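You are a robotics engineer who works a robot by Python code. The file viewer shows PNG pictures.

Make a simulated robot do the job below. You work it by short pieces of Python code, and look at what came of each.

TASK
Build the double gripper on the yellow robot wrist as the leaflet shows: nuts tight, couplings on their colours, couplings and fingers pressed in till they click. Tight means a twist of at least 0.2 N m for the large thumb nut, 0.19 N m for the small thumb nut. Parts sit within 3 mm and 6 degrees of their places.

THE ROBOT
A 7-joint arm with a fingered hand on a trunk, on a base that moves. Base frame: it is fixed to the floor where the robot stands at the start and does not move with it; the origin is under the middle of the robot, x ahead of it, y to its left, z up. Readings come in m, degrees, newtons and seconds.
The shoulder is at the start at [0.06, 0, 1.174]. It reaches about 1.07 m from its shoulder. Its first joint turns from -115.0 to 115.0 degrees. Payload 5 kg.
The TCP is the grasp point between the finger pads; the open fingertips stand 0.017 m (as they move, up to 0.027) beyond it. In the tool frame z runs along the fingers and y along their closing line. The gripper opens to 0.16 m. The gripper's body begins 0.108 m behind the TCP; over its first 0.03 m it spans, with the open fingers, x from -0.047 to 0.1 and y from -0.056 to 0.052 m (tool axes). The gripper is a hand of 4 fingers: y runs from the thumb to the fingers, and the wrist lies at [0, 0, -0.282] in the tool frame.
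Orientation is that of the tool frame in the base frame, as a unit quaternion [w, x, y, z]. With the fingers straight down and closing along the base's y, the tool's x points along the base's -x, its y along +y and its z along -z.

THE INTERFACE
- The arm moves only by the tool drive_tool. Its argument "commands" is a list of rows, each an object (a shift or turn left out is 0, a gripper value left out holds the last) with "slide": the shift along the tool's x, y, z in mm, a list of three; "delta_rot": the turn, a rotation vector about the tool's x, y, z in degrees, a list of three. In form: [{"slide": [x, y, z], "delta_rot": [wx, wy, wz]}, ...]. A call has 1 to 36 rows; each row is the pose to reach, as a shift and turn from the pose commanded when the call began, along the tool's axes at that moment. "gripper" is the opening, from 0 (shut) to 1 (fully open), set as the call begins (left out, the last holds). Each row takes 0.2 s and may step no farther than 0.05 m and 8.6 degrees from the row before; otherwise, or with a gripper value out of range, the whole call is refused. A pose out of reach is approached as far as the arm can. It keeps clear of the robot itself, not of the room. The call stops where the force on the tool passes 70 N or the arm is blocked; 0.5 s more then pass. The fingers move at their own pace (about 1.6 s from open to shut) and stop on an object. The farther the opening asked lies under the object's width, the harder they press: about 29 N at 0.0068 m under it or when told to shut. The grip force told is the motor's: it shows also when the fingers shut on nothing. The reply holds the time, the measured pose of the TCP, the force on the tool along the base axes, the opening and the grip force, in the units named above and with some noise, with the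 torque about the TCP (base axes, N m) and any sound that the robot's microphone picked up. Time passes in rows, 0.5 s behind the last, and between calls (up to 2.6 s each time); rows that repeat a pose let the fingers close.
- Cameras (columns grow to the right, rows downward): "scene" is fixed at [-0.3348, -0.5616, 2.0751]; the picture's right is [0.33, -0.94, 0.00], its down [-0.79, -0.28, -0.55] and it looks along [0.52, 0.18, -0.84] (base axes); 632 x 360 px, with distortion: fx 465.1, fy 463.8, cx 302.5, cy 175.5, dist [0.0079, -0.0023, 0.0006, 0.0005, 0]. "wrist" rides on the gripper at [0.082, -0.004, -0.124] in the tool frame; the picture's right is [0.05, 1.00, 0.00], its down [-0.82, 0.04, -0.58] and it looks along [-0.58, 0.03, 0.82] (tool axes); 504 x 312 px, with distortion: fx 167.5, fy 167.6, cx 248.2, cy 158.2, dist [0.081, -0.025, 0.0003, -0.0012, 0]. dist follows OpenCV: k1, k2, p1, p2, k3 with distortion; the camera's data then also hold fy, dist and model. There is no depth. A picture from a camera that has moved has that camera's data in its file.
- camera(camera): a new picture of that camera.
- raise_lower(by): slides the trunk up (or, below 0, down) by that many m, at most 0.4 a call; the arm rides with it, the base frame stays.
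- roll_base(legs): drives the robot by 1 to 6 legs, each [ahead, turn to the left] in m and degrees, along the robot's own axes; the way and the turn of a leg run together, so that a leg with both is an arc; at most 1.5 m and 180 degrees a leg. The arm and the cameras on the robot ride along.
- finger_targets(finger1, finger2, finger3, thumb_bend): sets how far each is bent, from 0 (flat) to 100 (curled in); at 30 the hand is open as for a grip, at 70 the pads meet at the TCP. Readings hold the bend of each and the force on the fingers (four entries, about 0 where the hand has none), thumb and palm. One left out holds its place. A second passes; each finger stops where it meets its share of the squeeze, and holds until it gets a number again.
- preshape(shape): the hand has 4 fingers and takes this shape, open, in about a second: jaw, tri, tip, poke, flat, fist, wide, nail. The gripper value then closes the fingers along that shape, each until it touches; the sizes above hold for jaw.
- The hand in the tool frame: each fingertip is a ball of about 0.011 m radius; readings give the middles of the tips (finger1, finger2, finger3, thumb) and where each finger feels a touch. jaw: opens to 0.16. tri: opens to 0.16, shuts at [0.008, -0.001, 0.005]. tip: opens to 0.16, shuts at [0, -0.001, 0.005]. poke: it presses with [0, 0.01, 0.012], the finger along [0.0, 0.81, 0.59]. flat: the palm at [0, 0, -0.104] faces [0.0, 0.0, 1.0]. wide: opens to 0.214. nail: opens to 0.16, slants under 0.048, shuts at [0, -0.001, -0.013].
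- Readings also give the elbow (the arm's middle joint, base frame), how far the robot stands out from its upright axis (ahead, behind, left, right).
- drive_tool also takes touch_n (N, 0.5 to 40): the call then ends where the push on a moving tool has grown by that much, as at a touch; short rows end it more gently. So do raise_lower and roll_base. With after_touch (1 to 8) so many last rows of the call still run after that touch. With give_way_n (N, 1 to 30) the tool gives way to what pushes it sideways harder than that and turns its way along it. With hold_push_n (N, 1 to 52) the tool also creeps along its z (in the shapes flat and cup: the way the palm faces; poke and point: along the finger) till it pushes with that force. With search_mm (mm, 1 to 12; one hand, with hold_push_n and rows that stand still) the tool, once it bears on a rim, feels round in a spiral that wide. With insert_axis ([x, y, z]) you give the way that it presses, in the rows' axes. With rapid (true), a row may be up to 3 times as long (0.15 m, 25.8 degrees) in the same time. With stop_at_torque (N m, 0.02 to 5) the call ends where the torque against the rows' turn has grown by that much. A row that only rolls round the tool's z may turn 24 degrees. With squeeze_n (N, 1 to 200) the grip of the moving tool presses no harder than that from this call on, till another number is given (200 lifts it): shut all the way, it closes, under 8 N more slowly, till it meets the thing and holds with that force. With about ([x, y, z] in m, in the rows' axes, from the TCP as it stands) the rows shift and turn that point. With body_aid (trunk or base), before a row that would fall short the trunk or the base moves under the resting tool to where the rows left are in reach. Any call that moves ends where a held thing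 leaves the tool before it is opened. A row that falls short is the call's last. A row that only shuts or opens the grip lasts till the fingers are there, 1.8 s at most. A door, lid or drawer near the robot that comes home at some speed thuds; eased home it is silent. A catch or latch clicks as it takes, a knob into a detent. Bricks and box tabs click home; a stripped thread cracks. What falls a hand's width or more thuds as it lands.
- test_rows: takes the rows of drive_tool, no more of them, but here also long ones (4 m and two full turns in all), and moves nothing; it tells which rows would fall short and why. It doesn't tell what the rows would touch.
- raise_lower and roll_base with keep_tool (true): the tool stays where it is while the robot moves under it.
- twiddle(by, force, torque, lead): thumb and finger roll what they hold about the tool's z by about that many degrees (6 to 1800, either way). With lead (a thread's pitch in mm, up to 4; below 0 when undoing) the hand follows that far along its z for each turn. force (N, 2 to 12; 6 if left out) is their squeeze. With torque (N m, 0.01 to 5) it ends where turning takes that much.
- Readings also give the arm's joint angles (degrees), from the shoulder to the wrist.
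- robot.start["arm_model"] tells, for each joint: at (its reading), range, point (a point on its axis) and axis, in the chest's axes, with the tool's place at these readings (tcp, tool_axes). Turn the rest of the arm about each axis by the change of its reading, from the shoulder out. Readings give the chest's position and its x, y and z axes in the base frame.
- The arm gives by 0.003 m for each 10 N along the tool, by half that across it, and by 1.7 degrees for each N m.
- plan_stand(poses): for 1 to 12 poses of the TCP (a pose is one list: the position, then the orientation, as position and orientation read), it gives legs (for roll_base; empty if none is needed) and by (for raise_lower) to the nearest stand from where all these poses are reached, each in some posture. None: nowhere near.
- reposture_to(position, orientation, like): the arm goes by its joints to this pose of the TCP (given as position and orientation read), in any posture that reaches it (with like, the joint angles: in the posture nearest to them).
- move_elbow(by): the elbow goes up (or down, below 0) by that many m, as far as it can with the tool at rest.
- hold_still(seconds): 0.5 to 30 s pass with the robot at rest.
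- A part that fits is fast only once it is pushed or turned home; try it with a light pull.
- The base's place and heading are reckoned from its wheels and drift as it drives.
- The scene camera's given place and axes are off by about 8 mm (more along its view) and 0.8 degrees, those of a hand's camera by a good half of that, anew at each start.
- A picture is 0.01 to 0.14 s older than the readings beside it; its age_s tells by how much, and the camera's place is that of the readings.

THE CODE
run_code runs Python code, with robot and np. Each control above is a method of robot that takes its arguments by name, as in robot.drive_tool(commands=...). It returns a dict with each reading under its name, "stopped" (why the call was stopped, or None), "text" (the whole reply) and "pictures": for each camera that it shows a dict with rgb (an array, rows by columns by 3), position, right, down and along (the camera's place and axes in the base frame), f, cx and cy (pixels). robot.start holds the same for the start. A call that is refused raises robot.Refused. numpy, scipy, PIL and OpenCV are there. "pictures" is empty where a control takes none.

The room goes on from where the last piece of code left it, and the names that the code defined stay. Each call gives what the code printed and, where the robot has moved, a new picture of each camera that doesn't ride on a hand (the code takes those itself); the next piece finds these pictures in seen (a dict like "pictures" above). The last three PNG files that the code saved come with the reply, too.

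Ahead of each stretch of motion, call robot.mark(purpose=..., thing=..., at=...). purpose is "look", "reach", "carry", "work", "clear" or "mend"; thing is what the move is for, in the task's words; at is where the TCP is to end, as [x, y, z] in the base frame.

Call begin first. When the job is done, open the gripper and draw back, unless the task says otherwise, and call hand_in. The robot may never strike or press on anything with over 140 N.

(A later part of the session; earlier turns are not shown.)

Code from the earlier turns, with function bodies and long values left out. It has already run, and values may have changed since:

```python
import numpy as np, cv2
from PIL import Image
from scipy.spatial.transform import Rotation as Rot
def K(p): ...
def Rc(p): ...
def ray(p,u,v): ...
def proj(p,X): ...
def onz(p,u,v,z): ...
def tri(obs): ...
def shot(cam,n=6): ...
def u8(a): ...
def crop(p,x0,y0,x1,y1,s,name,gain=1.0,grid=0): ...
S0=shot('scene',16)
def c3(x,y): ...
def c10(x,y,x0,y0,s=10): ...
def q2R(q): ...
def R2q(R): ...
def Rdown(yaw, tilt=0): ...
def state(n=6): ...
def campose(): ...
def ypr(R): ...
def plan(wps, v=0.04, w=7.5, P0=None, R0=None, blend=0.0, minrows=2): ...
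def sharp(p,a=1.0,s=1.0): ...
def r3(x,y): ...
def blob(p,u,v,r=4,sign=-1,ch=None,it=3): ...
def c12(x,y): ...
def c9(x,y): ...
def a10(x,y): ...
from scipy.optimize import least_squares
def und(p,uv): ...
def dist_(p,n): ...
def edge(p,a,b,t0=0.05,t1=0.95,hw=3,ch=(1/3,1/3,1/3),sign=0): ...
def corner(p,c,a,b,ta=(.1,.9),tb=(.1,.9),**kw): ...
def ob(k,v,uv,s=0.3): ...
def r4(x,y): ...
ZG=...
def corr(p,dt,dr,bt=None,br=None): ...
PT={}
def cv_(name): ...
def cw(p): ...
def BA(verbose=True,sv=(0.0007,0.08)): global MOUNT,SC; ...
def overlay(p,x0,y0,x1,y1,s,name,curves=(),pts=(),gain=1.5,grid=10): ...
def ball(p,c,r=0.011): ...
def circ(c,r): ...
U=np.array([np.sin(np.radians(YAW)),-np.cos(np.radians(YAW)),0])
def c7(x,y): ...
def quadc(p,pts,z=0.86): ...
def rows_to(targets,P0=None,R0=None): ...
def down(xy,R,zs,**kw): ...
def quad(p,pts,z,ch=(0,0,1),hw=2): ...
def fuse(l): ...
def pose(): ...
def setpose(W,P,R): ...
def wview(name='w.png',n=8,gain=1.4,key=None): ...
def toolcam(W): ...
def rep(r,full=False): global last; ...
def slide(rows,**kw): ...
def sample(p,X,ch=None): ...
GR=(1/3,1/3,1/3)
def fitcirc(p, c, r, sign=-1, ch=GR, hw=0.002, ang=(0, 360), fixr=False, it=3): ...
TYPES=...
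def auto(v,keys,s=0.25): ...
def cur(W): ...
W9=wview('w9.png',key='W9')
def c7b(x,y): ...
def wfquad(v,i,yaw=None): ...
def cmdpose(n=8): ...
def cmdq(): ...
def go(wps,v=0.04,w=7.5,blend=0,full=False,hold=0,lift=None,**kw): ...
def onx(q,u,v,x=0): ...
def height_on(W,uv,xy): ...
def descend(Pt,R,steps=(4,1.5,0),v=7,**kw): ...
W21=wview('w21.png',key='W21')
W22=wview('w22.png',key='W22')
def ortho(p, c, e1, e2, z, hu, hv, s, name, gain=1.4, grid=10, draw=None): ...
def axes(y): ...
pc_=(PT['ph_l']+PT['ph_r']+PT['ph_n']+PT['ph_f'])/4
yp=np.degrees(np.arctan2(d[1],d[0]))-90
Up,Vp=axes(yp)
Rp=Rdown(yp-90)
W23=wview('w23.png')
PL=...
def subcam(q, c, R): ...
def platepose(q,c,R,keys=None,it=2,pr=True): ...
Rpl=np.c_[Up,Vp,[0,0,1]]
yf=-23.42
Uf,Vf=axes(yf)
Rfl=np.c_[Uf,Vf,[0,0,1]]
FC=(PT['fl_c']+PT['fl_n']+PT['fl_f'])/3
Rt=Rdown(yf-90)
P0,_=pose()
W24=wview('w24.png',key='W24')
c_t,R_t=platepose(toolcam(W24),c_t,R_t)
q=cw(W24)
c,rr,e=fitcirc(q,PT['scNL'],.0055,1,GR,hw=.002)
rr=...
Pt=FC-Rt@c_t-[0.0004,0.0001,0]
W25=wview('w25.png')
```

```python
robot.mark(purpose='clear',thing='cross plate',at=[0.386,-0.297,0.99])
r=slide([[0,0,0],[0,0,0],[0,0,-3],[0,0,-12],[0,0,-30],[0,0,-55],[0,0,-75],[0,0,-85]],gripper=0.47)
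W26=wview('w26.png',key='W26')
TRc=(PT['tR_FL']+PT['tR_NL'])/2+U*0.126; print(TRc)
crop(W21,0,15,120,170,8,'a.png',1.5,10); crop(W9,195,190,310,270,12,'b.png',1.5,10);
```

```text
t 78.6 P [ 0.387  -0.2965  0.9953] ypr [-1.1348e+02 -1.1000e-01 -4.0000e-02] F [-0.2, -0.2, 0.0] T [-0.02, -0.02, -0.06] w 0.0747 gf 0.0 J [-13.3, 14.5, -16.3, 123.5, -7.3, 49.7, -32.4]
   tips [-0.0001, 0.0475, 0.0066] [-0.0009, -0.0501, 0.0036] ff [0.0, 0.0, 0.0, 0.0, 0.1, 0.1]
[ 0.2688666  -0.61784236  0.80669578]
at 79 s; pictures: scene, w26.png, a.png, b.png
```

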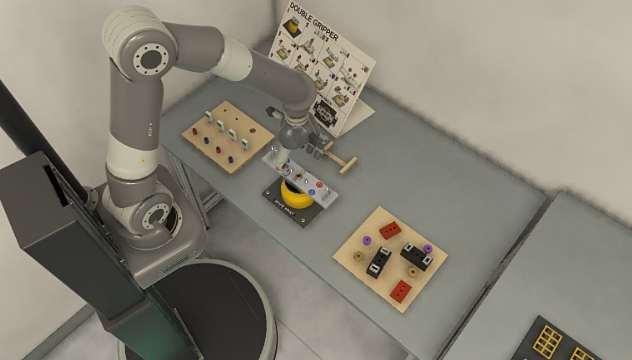

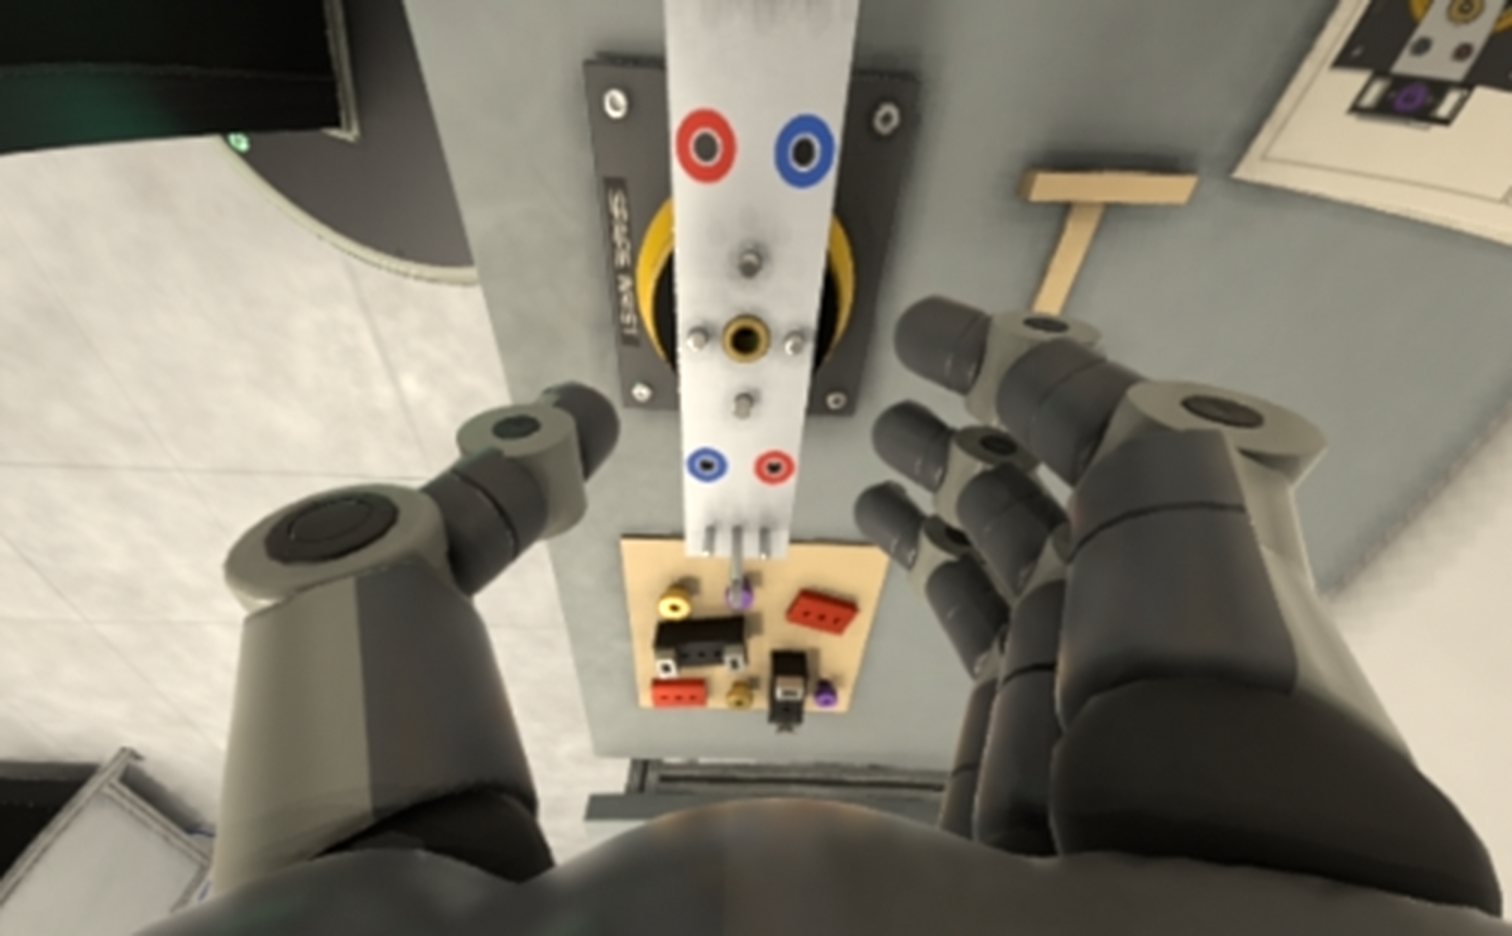

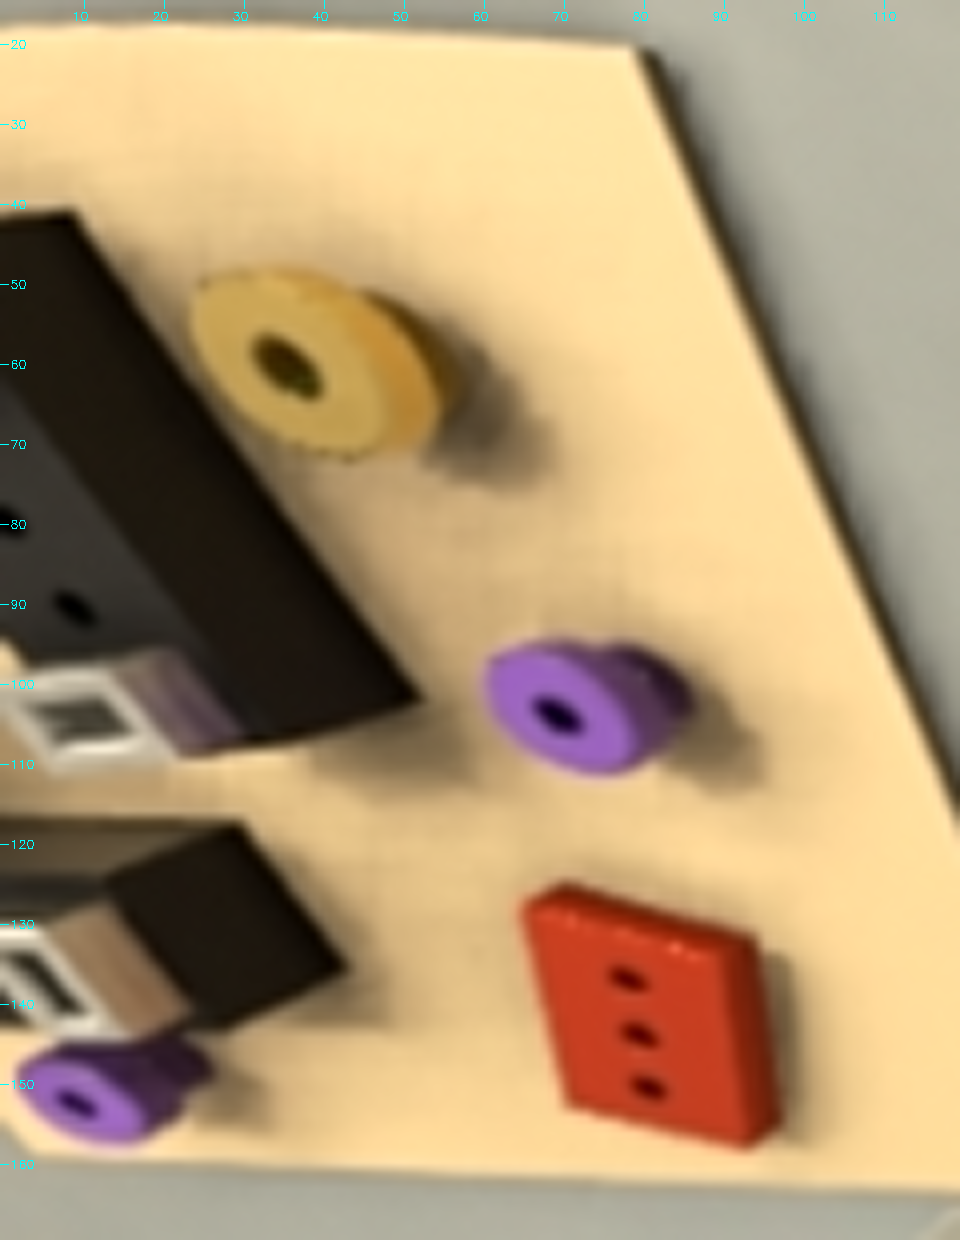

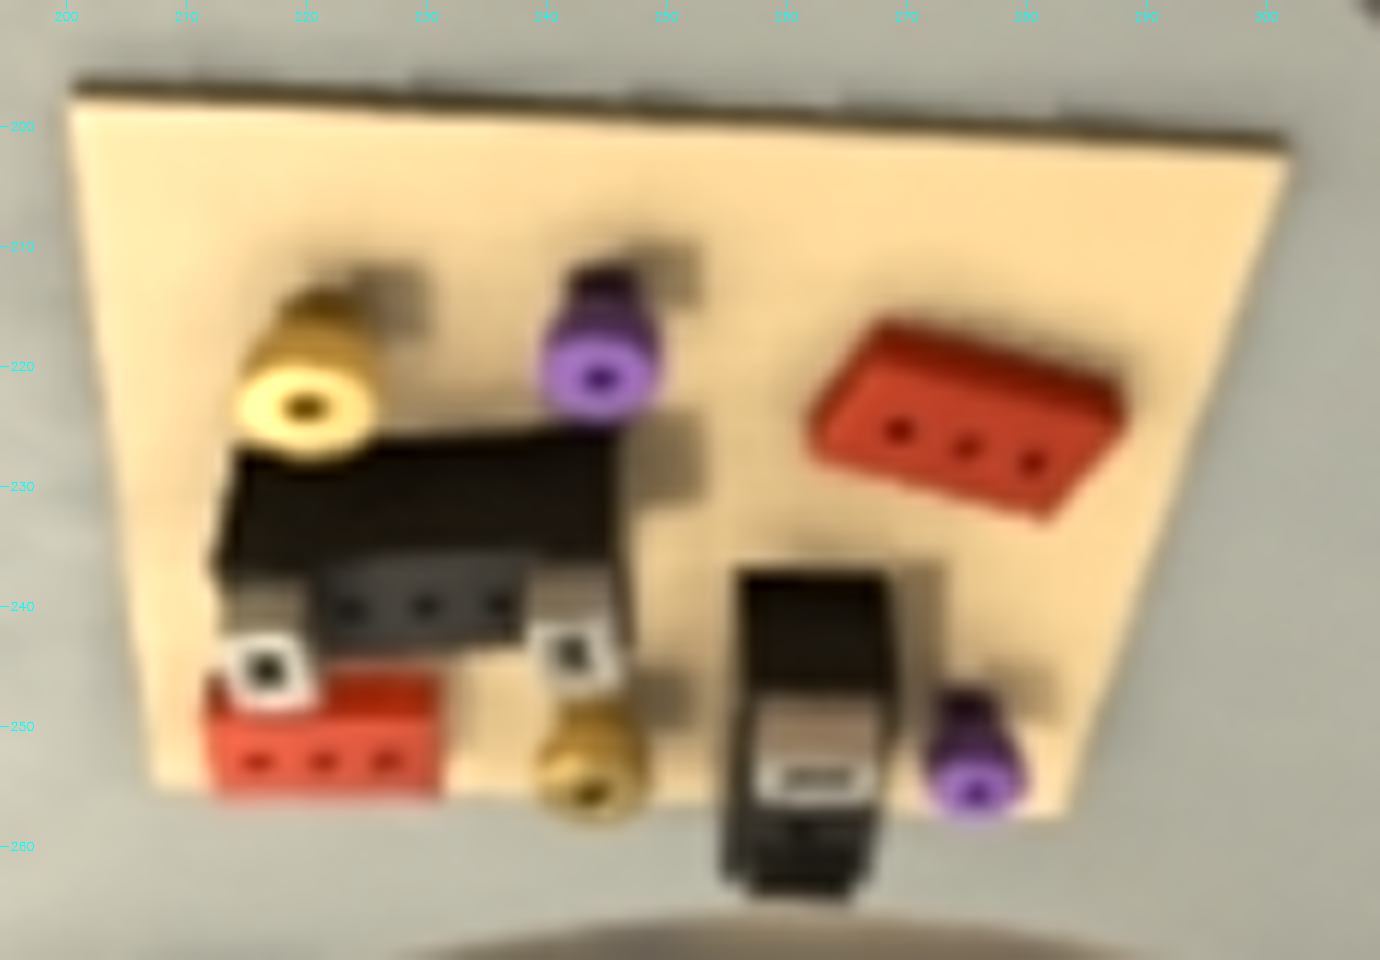

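```python
def cs(x,y): return c10(x,y,320,195)
def ca(x,y): return c10(x,y,0,15,8)
def cb(x,y): return c10(x,y,195,190,12)
for k,(s,a,b) in {'br1':((386,608),(288,367),(305,407)),'br2':((930,767),None,(592,793)),'pu1':((472,448),(559,716),(601,378)),'pu2':((1083,534),(77,1103),(976,793)),
 'r1a':((662,370),(629,977),(899,430)),'r1c':((705,347),(638,1033),(965,447)),'r1b':((748,326),(649,1087),(1032,463)),
 'r2a':((780,1000),None,(257,762)),'r2c':((812,957),None,(323,762)),'r2b':((838,917),None,(386,762)),
 'k1c':((594,656),(5,522),(427,606)),'k1b':((619,616),(73,608),(500,605)),'k1sn':((546,732),None,(266,669)),'k1sf':((650,562),(80,718),(571,655)),
 'k2sl':((887,522),(48,985),(817,778))}.items():
    ob(k,'S0',cs(*s),.35); ob(k,'W9',cb(*b),.35)
    if a: ob(k,'W21',ca(*a),.4)
ob('br1','W14',c3(23,72),.6);ob('pu1','W14',c3(137,232),.5);ob('r1a','W14',c3(176,356),.5);ob('r1c','W14',c3(182,380),.5);ob('r1b','W14',c3(188,405),.5)
ob('br1','W1',r3(1305,772),.5);ob('br2','W1',r3(1401,655),.5);ob('pu1','W1',r3(1236,695),.5);ob('pu2','W1',r3(1307,562),.5);ob('r2c','W1',r3(1464,737),.5)
ob('k2c','S0',cs(972,596),.35);ob('k2sr','S0',cs(1071,652),.35)
ZG.update({'br':['br1','br2'],'pu':['pu1','pu2'],'rs':['r1a','r1b','r1c','r2a','r2b','r2c'],'kb':['k1c','k1b','k2c'],'ks':['k1sn','k1sf','k2sl','k2sr']})
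auto('W26',['scNL','scBL','scNR','scBR'])
BA(verbose=['br','pu','r1','r2','k1','k2','tR'],sv=(0.0006,0.1))
for k in ['br1','br2','pu1','pu2','r1a','r1c','r1b','r2a','r2c','r2b','k1c','k1sn','k1sf','k2c','k2sl','k2sr']: print(k,np.round([(PT[k]-FC)@Uf*1e3,(PT[k]-FC)@Vf*1e3,(PT[k][2]-PT['tR_FL'][2])*1e3],1))
ortho(cv_('S0'),TRc,Uf,Vf,0.825,150,135,4,'a.png',1.2,20)
cpl,Rpl=platepose(cv_('W26'),FC+[0,0,.01],Rfl); print(cpl-FC,Rot.from_matrix(Rpl).as_euler('ZYX',degrees=True))
```

```text
scNL d [0.6 0.3] r 5.13 e 0.22
scBL d [1.1 0.5] r 5.68 e 0.3
scNR d [0.2 0.1] r 5.57 e 0.34
scBR d [ 2.3 -0.2] r 5.98 e 0.27
cost 51.9 mount mm [0.8 4.8 1.9] +- [0.4 0.6 0.7] deg [ 0.04 -0.2   0.33] +- [0.07 0.07 0.07] tool-frame mm [-5.   1.1 -1.2]
S0 44 rms 0.18   []
W0 22 rms 0.23 [ 1.5 -3.7 -0. ] [-0.04  0.02 -0.4 ] []
W1 33 rms 0.2 [0.6 0.4 0.4] [ 0.02 -0.05  0.03] [('scBR', [0.5, 0.8]), ('pu2', [-0.8, 0.4])]
W2 2 rms 0.02 [ 0.  0. -0.] [ 0.01 -0.01 -0.01] []
W3 16 rms 0.19 [-0.3 -0.5 -0.1] [-0.05  0.06 -0.  ] []
W4 7 rms 0.18 [-0.1  0.3  0.5] [ 0.01 -0.02  0.06] []
W5 7 rms 0.35 [ 0.1 -0.2 -0.6] [-0.05  0.02 -0.03] [('pinR_top', [0.4, 0.9])]
W7 6 rms 0.28 [-0.5  0.4  0.7] [ 0.02  0.02 -0.02] [('pinR_top', [0.8, 0.4])]
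W8 15 rms 0.12 [ 0.  -0.2  0.4] [-0.02 -0.04 -0.03] []
W9 24 rms 0.11 [-0.1 -0.5 -0.2] [ 0.02 -0.02 -0.01] []
W11 7 rms 0.52 [ 0.3 -0.2 -0.3] [ 0.01 -0.02  0.01] [('pinR_top', [-0.4, -1.3]), ('pinL_top', [1.0, 1.0])]
W14 19 rms 0.16 [ 0.3 -0.1  0. ] [-0.01 -0.02  0.01] []
W19 3 rms 0.1 [ 0.1 -0.   0.1] [ 0.01 -0.01  0.01] []
W16 4 rms 0.11 [-0.7  0.4 -0.3] [0.01 0.06 0.  ] []
W21 15 rms 0.12 [ 0.3  0.1 -0.1] [ 0.   -0.07  0.04] []
W22 10 rms 0.1 [ 0.2  0.3 -0.4] [ 0.04 -0.03 -0.02] []
W26 4 rms 0.22 [-0.3 -0.1 -0.1] [-0.01  0.05 -0.03] []
tR_FL [ 0.4224 -0.5473  0.807 ] [0.8 1.1 1.3]
tR_NL [ 0.2128 -0.4555  0.807 ] [0.7 0.9 1.3]
br1 [ 0.2305 -0.5287  0.8277] [0.7 0.9 1.2]
br2 [ 0.2307 -0.6852  0.8277] [1.  1.3 1.2]
pu1 [ 0.2871 -0.54    0.8276] [0.6 0.9 1.2]
pu2 [ 0.3151 -0.7133  0.8276] [0.9 1.3 1.2]
r1a [ 0.3336 -0.5872  0.8191] [0.7 1.  1.1]
r1c [ 0.3446 -0.5974  0.8191] [0.7 1.  1.1]
r1b [ 0.3561 -0.6077  0.8191] [0.7 1.  1.1]
r2a [ 0.1554 -0.6601  0.8191] [1.1 1.3 1.1]
r2c [ 0.1697 -0.6658  0.8191] [1.  1.2 1.1]
r2b [ 0.1837 -0.6706  0.8191] [1.1 1.3 1.1]
k1c [ 0.2312 -0.5884  0.8353] [0.8 1.1 1.1]
k1b [ 0.2452 -0.5924  0.8353] [0.8 1.1 1.1]
k1sn [ 0.2003 -0.5806  0.8459] [1.  1.1 1.1]
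k1sf [ 0.2599 -0.5969  0.8459] [0.8 1.1 1.1]
k2sl [ 0.2929 -0.6581  0.8459] [0.8 1.2 1.1]
k2c [ 0.2823 -0.6862  0.8353] [1.4 1.4 1.2]
k2sr [ 0.2689 -0.7145  0.8459] [1.4 1.4 1.1]
br1 [274.3 -49.5  20.8]
br2 [417.8  12.9  20.8]
pu1 [262.2   6.9  20.6]
pu2 [410.  101.6  20.6]
r1a [287.   68.4  12.1]
r1c [291.9  82.5  12.1]
r1b [296.9  97.2  12.1]
r2a [424.8 -66.2  12.1]
r2c [424.2 -50.8  12.1]
r2b [423.1 -36.   12.1]
k1c [328.8 -25.1  28.3]
k1sn [334.  -56.6  38.9]
k1sf [325.2   4.6  38.9]
k2c [398.2  60.7  28.3]
k2sl [368.2  59.2  38.9]
k2sr [429.5  59.6  38.9]
   plate fit rms 0.06
[ 0.00084367 -0.00093462  0.01044464] [-113.44403447   -0.13731494    0.42917008]
at 79 s; pictures: a.png
```

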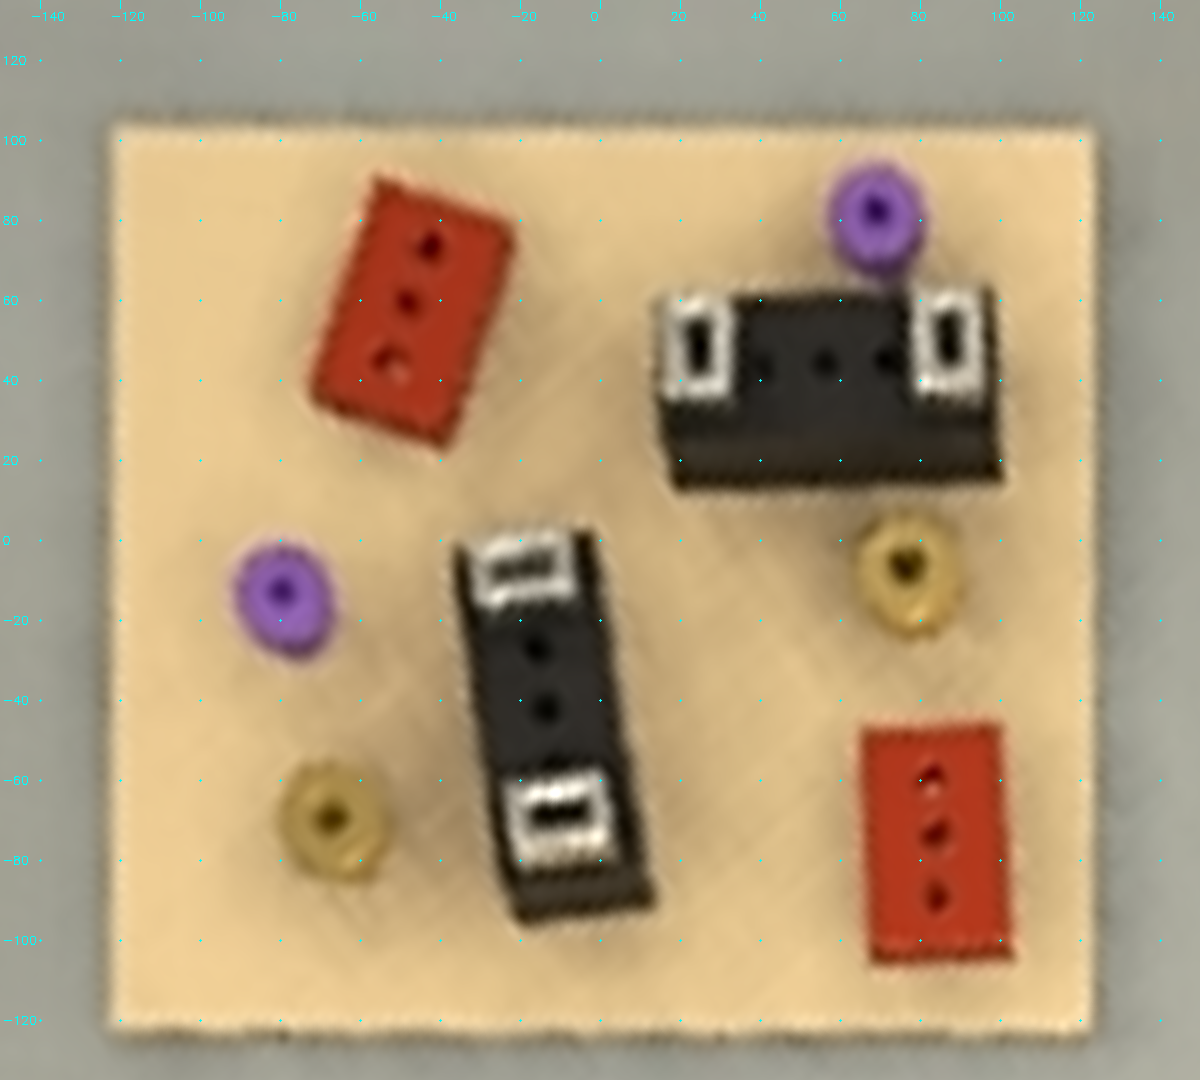

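```python
PC=FC+np.array([0.0005,-0.0005,0.0102])
def PP(u,v,h=0): return PC+Uf*u/1e3+Vf*v/1e3+np.array([0,0,h/1e3])
print('end stud',height_on(W22,c3(734,641),pc_+Up*0.110)-pc_,'end pin',height_on(W22,c3(704,586),pc_+Up*0.110-Vp*.015)-pc_, height_on(W9,c10(735,90,380,0,7),pc_-Up*0.110)-pc_)
print('stud',height_on(W25,c3(747,356),PP(-30,0))-PC)
b=PT['br1']; robot.mark(purpose='reach',thing='large thumb nut',at=[b[0],b[1],0.827])
r=rep(robot.preshape(shape='tip'))
Rn=Rdown(-71.4); P0,_=pose()
r=go([(P0+[-0.05,-0.07,0.012],Rdown(-100)),(np.array([b[0]+0.025,b[1]+0.03,1.0]),Rdown(-76)),(np.array([b[0],b[1],0.93]),Rn),(np.array([b[0],b[1],0.868]),Rn)],blend=1.0,gripper=0.24)
W27=wview('w27.png',key='W27')
```

```text
end stud [-0.04441808 -0.10064296  0.05193656] end pin [-0.05857587 -0.09439492  0.02107981] [0.04323472 0.09845249 0.04996558]
stud [0.01171312 0.02760765 0.01160743]
t 79.5 P [ 0.3868 -0.2962  0.9955] ypr [-1.135e+02 -1.100e-01 -5.000e-02] F [0.4, 0.6, -0.3] T [0.01, 0.01, 0.01] w 0.1598 gf 0.0 J [-13.3, 14.5, -16.3, 123.5, -7.3, 49.7, -32.4]
   tips [0.0001, 0.0901, 0.0077] [0.0001, -0.0908, 0.0052] ff [0.1, 0.1, 0.0, 0.0, 0.0, 0.1]
t 82.4 P [ 0.2312 -0.5276  0.8669] ypr [-71.3    0.11   0.14] F [0.3, 0.6, 0.7] T [0.0, -0.03, 0.0] w 0.0383 gf 0.1 J [24.6, 39.1, -11.1, 107.3, 2.0, 40.5, -108.9]
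   tips [-0.0004, 0.0293, 0.0059] [0.0001, -0.0334, 0.0039] ff [0.0, 0.0, 0.1, 0.1, 0.1, 0.1]
    err to target (mm) [ 0.7  1.1 -1.1]
at 82 s; pictures: scene, w27.png
```

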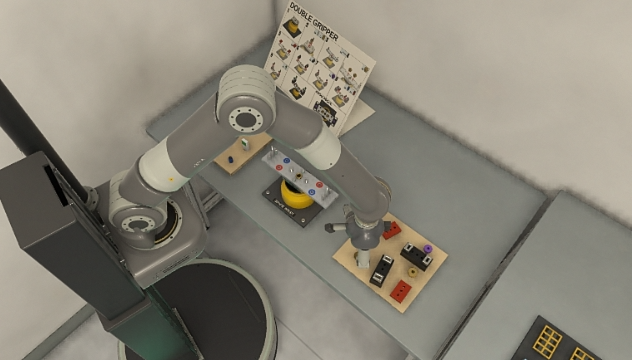

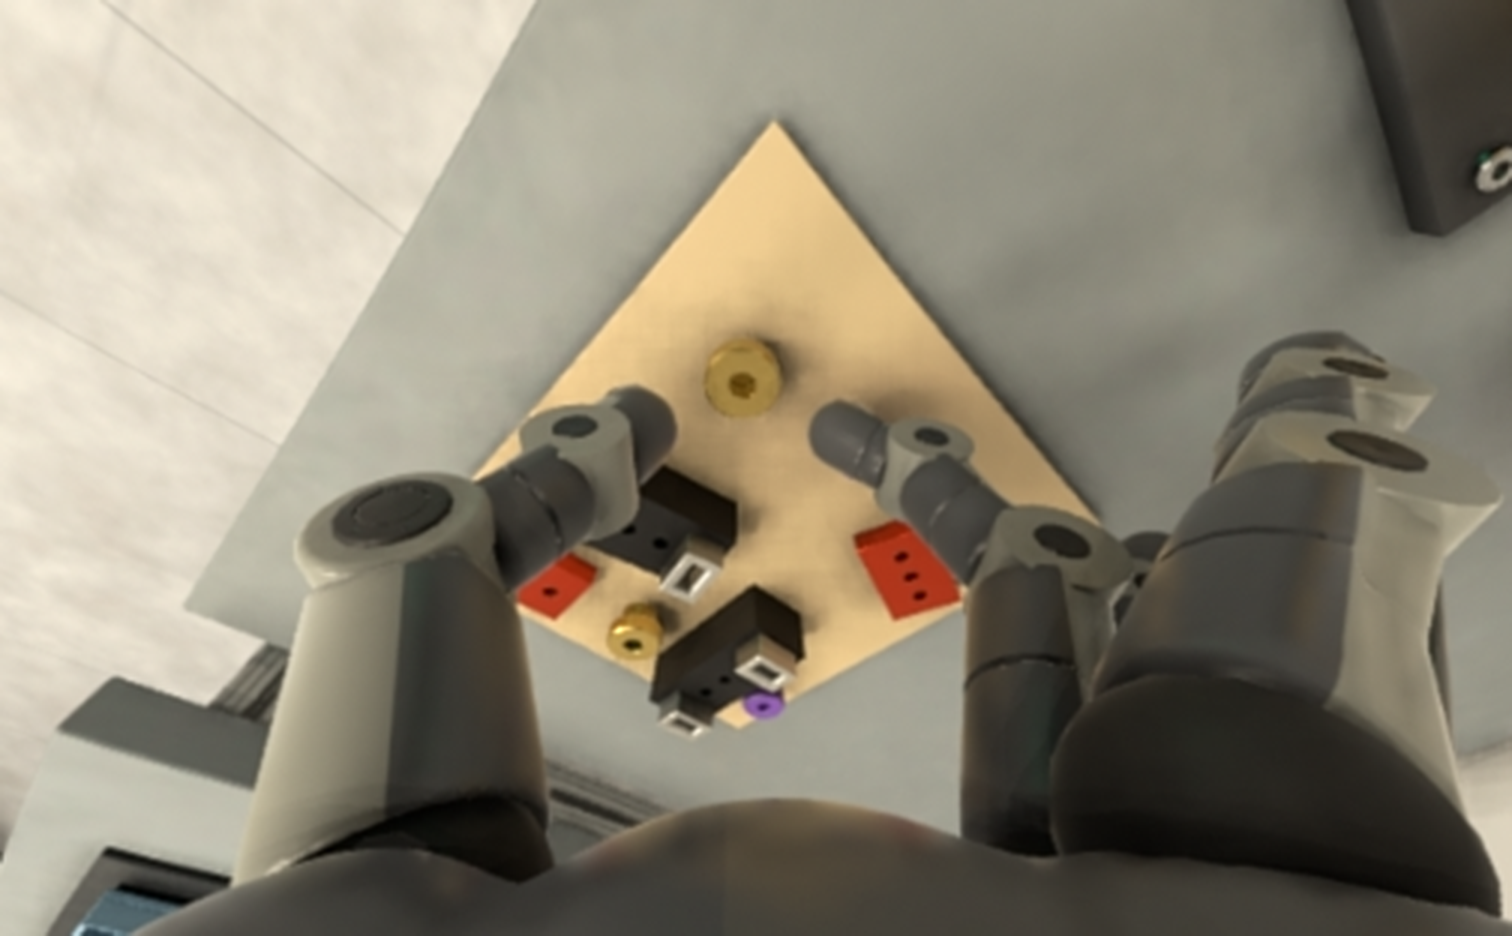

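```python
q=cw(W27)
h=fitcirc(q,PT['br1'],.0045,-1,GR,hw=.002); print('bore',h)
print('rim',fitcirc(q,h[0],.013,-1,(0,0,1),hw=.003,ang=(-170,30)))
ob('br1','W27',proj(q,h[0])[0],.3)
ob('tR_NL','W27',corner(W27,c3(775,121),c3(540,395),c3(1040,455),ch=(1,0,0),hw=2),.3)
for k,r_ in {'r1a':.003,'r1c':.003,'r1b':.003,'br2':.0045,'pu2':.0035,'k1b':.003}.items():
    c,rr,e=fitcirc(q,PT[k],r_,-1,GR,hw=.0025); print(k,((c-PT[k])*1e3).round(1),round(rr*1e3,1),round(e,2)); ob(k,'W27',proj(q,c)[0],.4)
BA(verbose=['br','tR'],sv=(0.0006,0.1))
ortho(cw(W27),PT['br1'],Uf,Vf,PT['br1'][2],30,30,12,'a.png',1.6,10,draw=[(circ(PT['br1'],.013),(0,255,0))]);
```

```text
bore (array([ 0.23000564, -0.52928031,  0.82774581]), np.float64(0.004697874646315131), 0.2553704289608293)
rim (array([ 0.22999281, -0.52808379,  0.82774581]), np.float64(0.014624245111377505), 0.4688422054213953)
r1a [-0.1 -1.3  0. ] 3.0 0.3
r1c [-0.1 -0.7  0. ] 3.0 0.34
r1b [-0.2 -0.5  0. ] 3.0 0.25
br2 [-0.8 -1.1  0. ] 4.2 0.35
pu2 [-0.7 -1.7  0. ] 3.2 0.55
k1b [-0.1  0.1  0. ] 7.1 0.88
cost 53.7 mount mm [0.9 4.8 1.9] +- [0.4 0.6 0.6] deg [ 0.04 -0.21  0.33] +- [0.07 0.06 0.06] tool-frame mm [-5.   1.2 -1.2]
S0 44 rms 0.18   []
W0 22 rms 0.23 [ 1.6 -3.6 -0. ] [-0.03  0.02 -0.4 ] []
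W1 33 rms 0.21 [0.6 0.4 0.5] [ 0.01 -0.05  0.03] [('scBR', [0.5, 0.8]), ('pu2', [-0.8, 0.5])]
W2 2 rms 0.02 [ 0.1  0.  -0. ] [ 0.01 -0.01 -0.01] []
W3 16 rms 0.19 [-0.3 -0.5 -0.1] [-0.04  0.06 -0.  ] []
W4 7 rms 0.18 [-0.1  0.3  0.5] [ 0.01 -0.02  0.06] []
W5 7 rms 0.35 [ 0.  -0.2 -0.6] [-0.05  0.02 -0.04] [('pinR_top', [0.4, 0.9])]
W7 6 rms 0.28 [-0.5  0.4  0.7] [ 0.02  0.01 -0.02] [('pinR_top', [0.8, 0.4])]
W8 15 rms 0.12 [-0.  -0.1  0.4] [-0.03 -0.04 -0.03] []
W9 24 rms 0.11 [-0.1 -0.4 -0.2] [ 0.01 -0.01 -0.02] []
W11 7 rms 0.52 [ 0.3 -0.2 -0.3] [ 0.01 -0.02  0.01] [('pinR_top', [-0.4, -1.3]), ('pinL_top', [1.0, 1.0])]
W14 19 rms 0.16 [ 0.3 -0.1  0.1] [-0.02 -0.02  0.  ] []
W19 3 rms 0.1 [ 0.  -0.   0.1] [ 0.01 -0.    0.01] []
W16 4 rms 0.11 [-0.7  0.3 -0.3] [0.01 0.07 0.  ] []
W21 15 rms 0.13 [ 0.2  0.1 -0.1] [-0.   -0.06  0.04] []
W22 10 rms 0.1 [ 0.2  0.3 -0.4] [ 0.03 -0.03 -0.02] []
W26 4 rms 0.22 [-0.4 -0.1 -0.1] [-0.02  0.05 -0.03] []
W27 8 rms 0.13 [ 0.2  0.1 -0.2] [ 0.03 -0.01  0.02] []
tR_FL [ 0.4224 -0.5477  0.8066] [0.7 0.9 1.1]
tR_NL [ 0.2124 -0.4558  0.8066] [0.5 0.6 1.1]
br1 [ 0.2303 -0.5289  0.8277] [0.5 0.7 1. ]
br2 [ 0.2303 -0.6855  0.8277] [0.8 1.1 1.1]
at 82 s; pictures: a.png
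```

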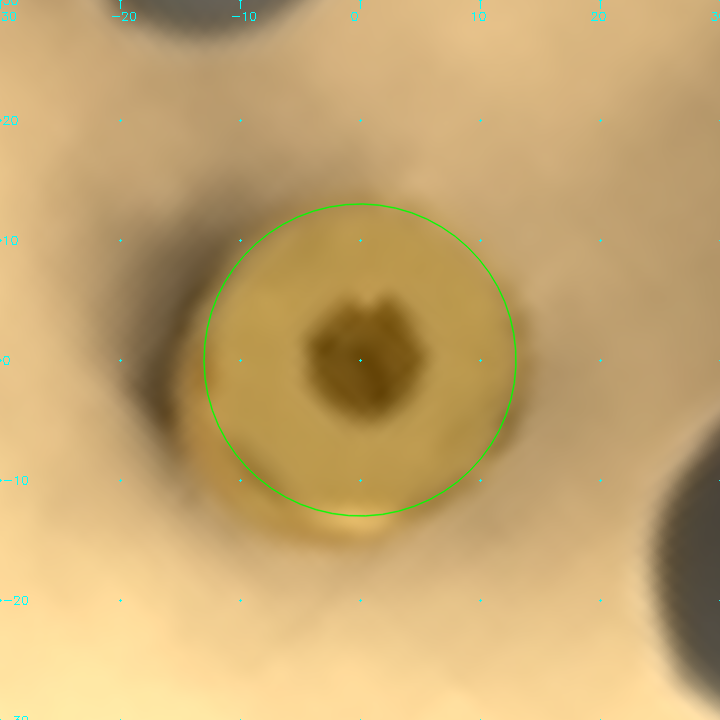

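```python
bw=fitcirc(cw(W27),PT['br1'],.0045,-1,GR,hw=.002)[0]
Pt=bw-Rn@np.array([0,-0.001,0]); Pt[2]=0.8268
r=descend(Pt,Rn,steps=(8,4,1.5,0),v=10,touch_n=2)
W28=wview(None); q=toolcam(W28); print('nut in tool',fitcirc(q,[0,-.001,W28['P'][2]-PT['br1'][2]],.0045,-1,GR,hw=.002))
crop(W28,190,110,310,185,10,'a.png',1.7,10);
```

```text
t 84.8 P [ 0.2302 -0.5282  0.826 ] ypr [-71.32   0.15   0.12] F [0.3, -0.2, -0.4] T [-0.01, 0.01, -0.02] w 0.0384 gf 0.0 J [25.9, 43.8, -9.5, 106.5, 4.0, 35.7, -108.2]
   tips [-0.0004, 0.0293, 0.0059] [0.0003, -0.0319, 0.0046] ff [0.1, 0.1, 0.0, 0.1, 0.0, 0.0]
    err to target (mm) [-0.8  0.7 -0.8]
nut in tool (array([ 0.00015262, -0.00137708, -0.00177577]), np.float64(0.00469325944681804), 0.23560025702997098)
at 85 s; pictures: scene, a.png
```

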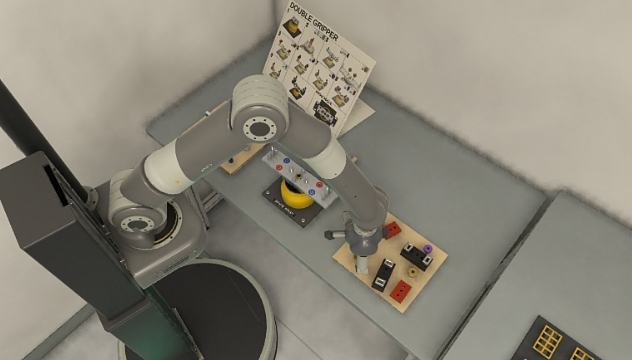

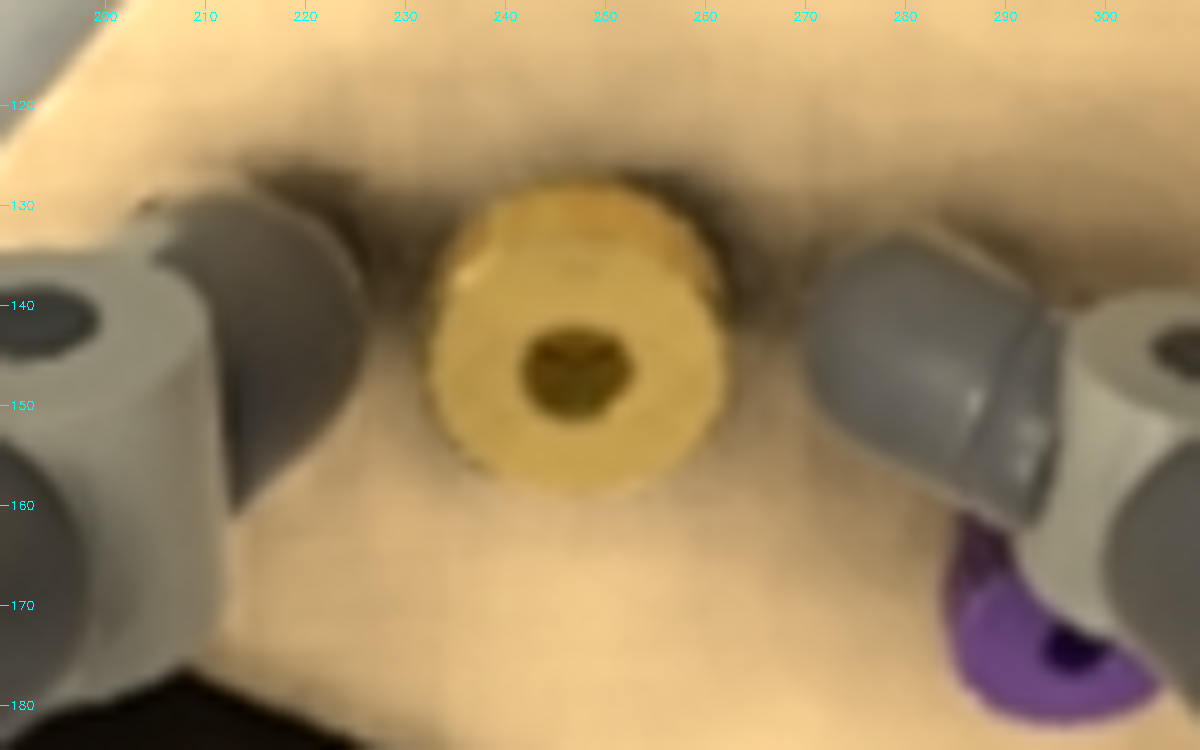

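```python
S1=shot('scene',8)
a=crop(S0,325,200,455,318,6,'t1.png',1.2); b_=crop(S1,325,200,455,318,6,'t2.png',1.2)
Image.fromarray(np.hstack([a,b_])).save('a.png')
Image.fromarray(u8(W28['rgb']*1.4)).resize((1512,936),Image.LANCZOS).save('w28.png')
```

```text
at 85 s; pictures: t2.png, a.png, w28.png
```

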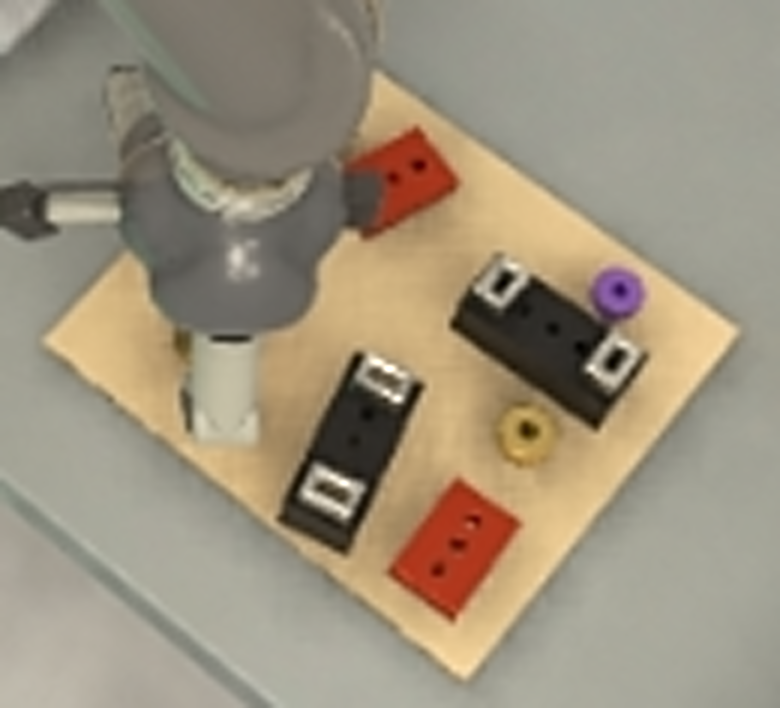

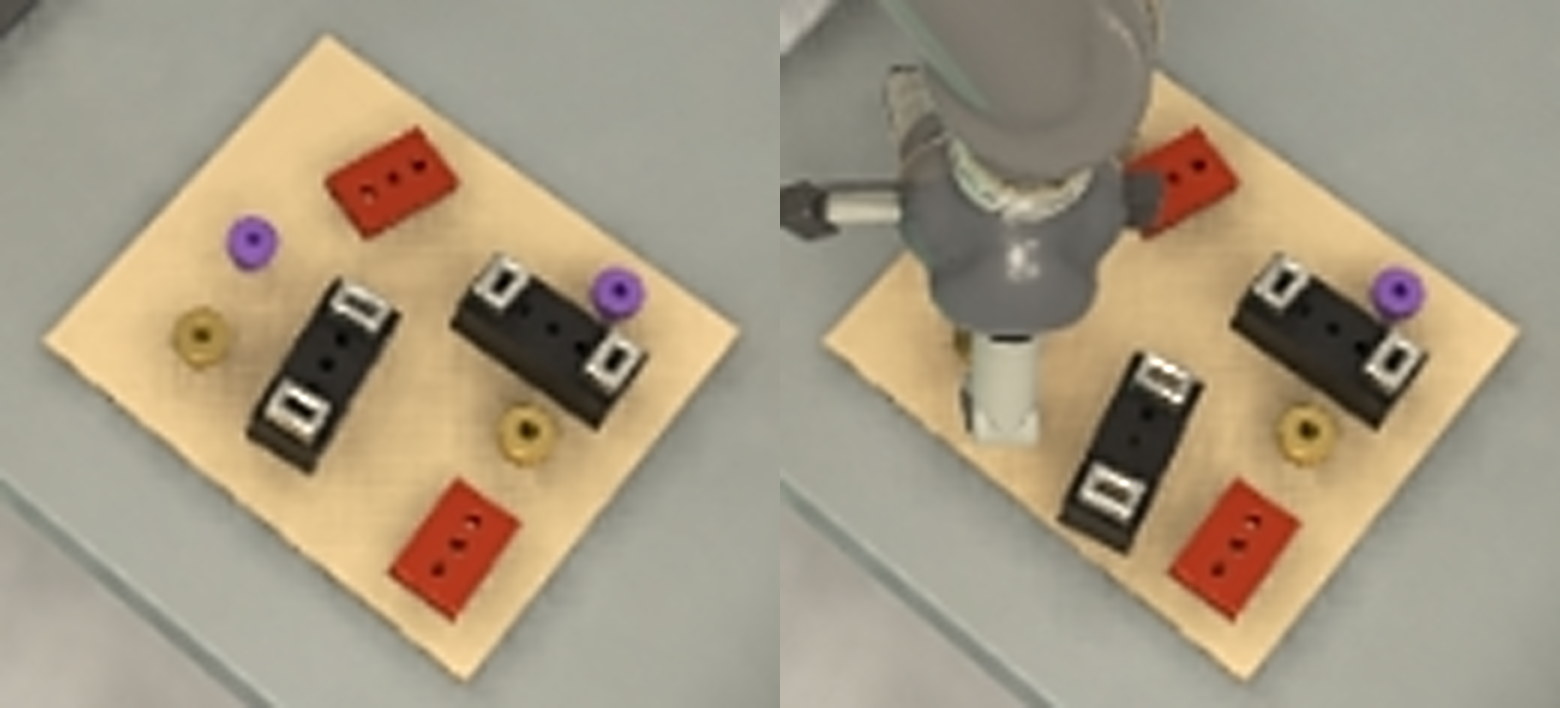

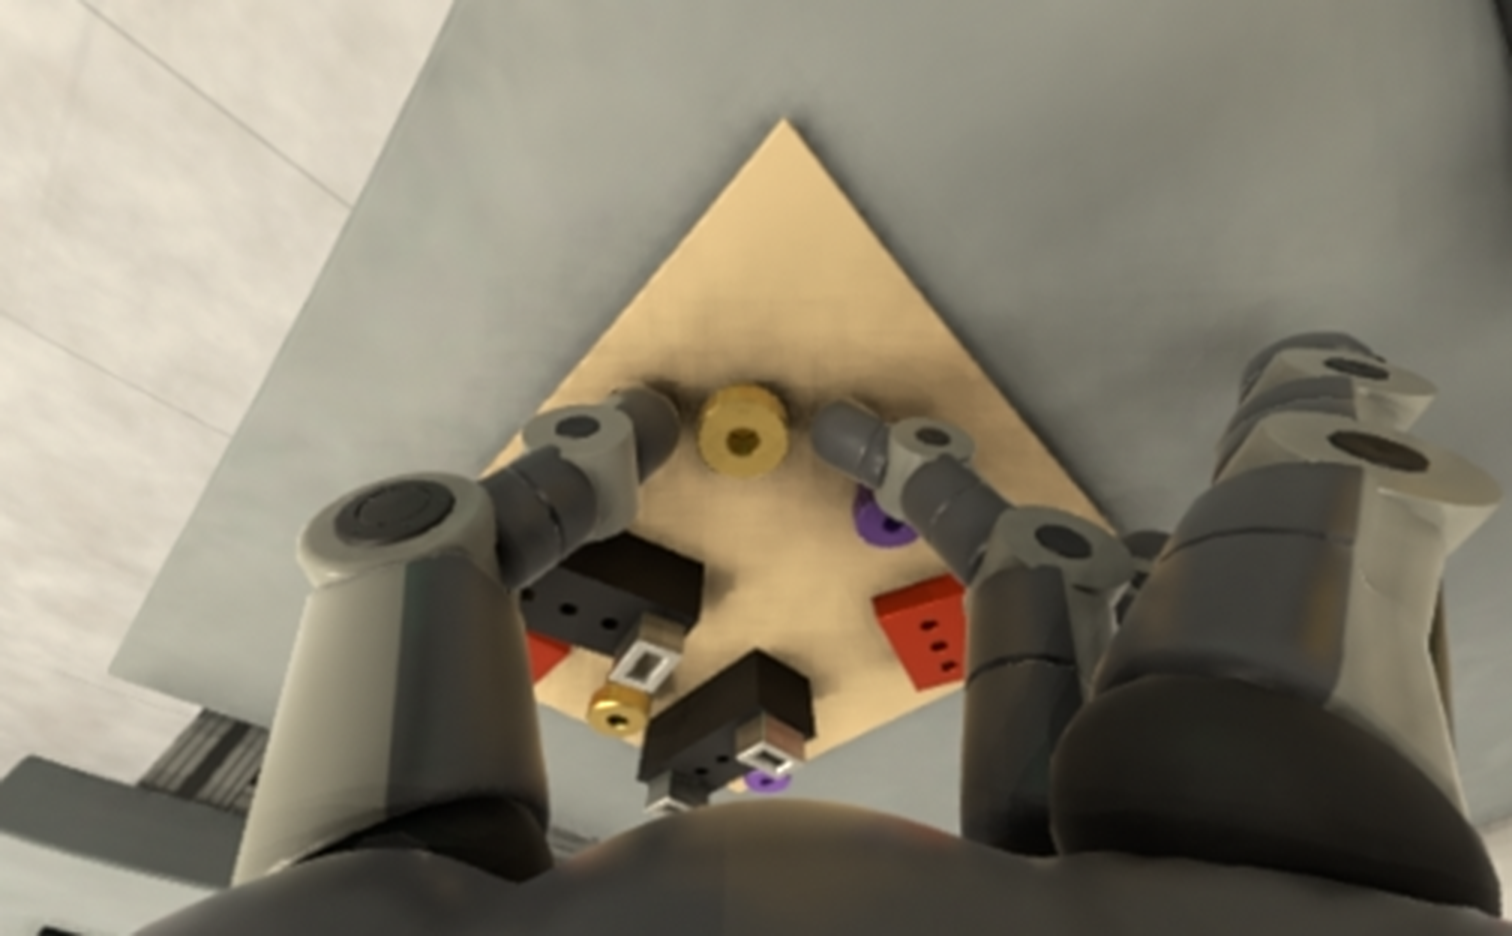

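```python
r=slide([[0,0,0]]*5,gripper=0,squeeze_n=8)
ff=last['finger forces']; assert ff[1]>1 and ff[4]>1 and last['grip_width']>0.018
W29=wview(None); q=toolcam(W29); nt=fitcirc(q,[0,-.001,W29['P'][2]-PT['br1'][2]],.0045,-1,GR,hw=.002)[0]; print('nut in tool',nt)
Rs=Rdown(-95); st=PP(-30,0); Pt=st-Rs@np.array([nt[0],nt[1],0]); Pt[2]=0.958
robot.mark(purpose='carry',thing='large thumb nut',at=[Pt[0],Pt[1],0.94])
P0,_=pose()
r=go([(P0+[0.005,0.01,0.13],Rn),(np.array([0.275,-0.44,1.01]),Rdown(-78)),(Pt+[-0.02,-0.025,0.04],Rdown(-93)),(Pt,Rs)],blend=1.0,v=0.042,lift=[2,7,16])
W30=wview('w30.png',key='W30'); crop(W30,190,85,310,185,10,'a.png',1.5,10);
```

```text
t 86.9 P [ 0.2305 -0.5278  0.8261] ypr [-71.33   0.15   0.11] F [0.6, 0.3, -0.7] T [0.02, -0.02, -0.02] w 0.0239 gf 8.4 J [25.9, 43.8, -9.6, 106.5, 4.0, 35.7, -108.2]
   tips [0.0002, 0.0195, 0.0058] [-0.0008, -0.0241, 0.0025] ff [0.0, 6.0, 0.1, 0.0, 6.1, 0.0]
    mean force: [0.12, -0.08, 0.16]
    touch: [-, [0.0004, 0.0119, 0.0061], -, [-0.0007, -0.0137, 0.0033]]
nut in tool [-0.00044457 -0.00089333 -0.00167623]
t 90.6 P [ 0.399  -0.2689  0.9586] ypr [-9.496e+01  1.000e-02  2.700e-01] F [-0.1, 0.1, -1.1] T [0.02, -0.01, 0.0] w 0.0238 gf 8.4 J [-11.3, 17.6, -9.9, 125.9, -5.8, 42.7, -44.7]
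   tips [0.0002, 0.0195, 0.0058] [-0.0008, -0.0241, 0.0025] ff [0.0, 6.0, 0.0, 0.0, 5.9, 0.0]
    touch: [-, [-0.0001, 0.0115, 0.0063], -, [-0.0006, -0.014, 0.0045]]
    err to target (mm) [0.8 0.4 0.6]
at 91 s; pictures: scene, w30.png, a.png
```

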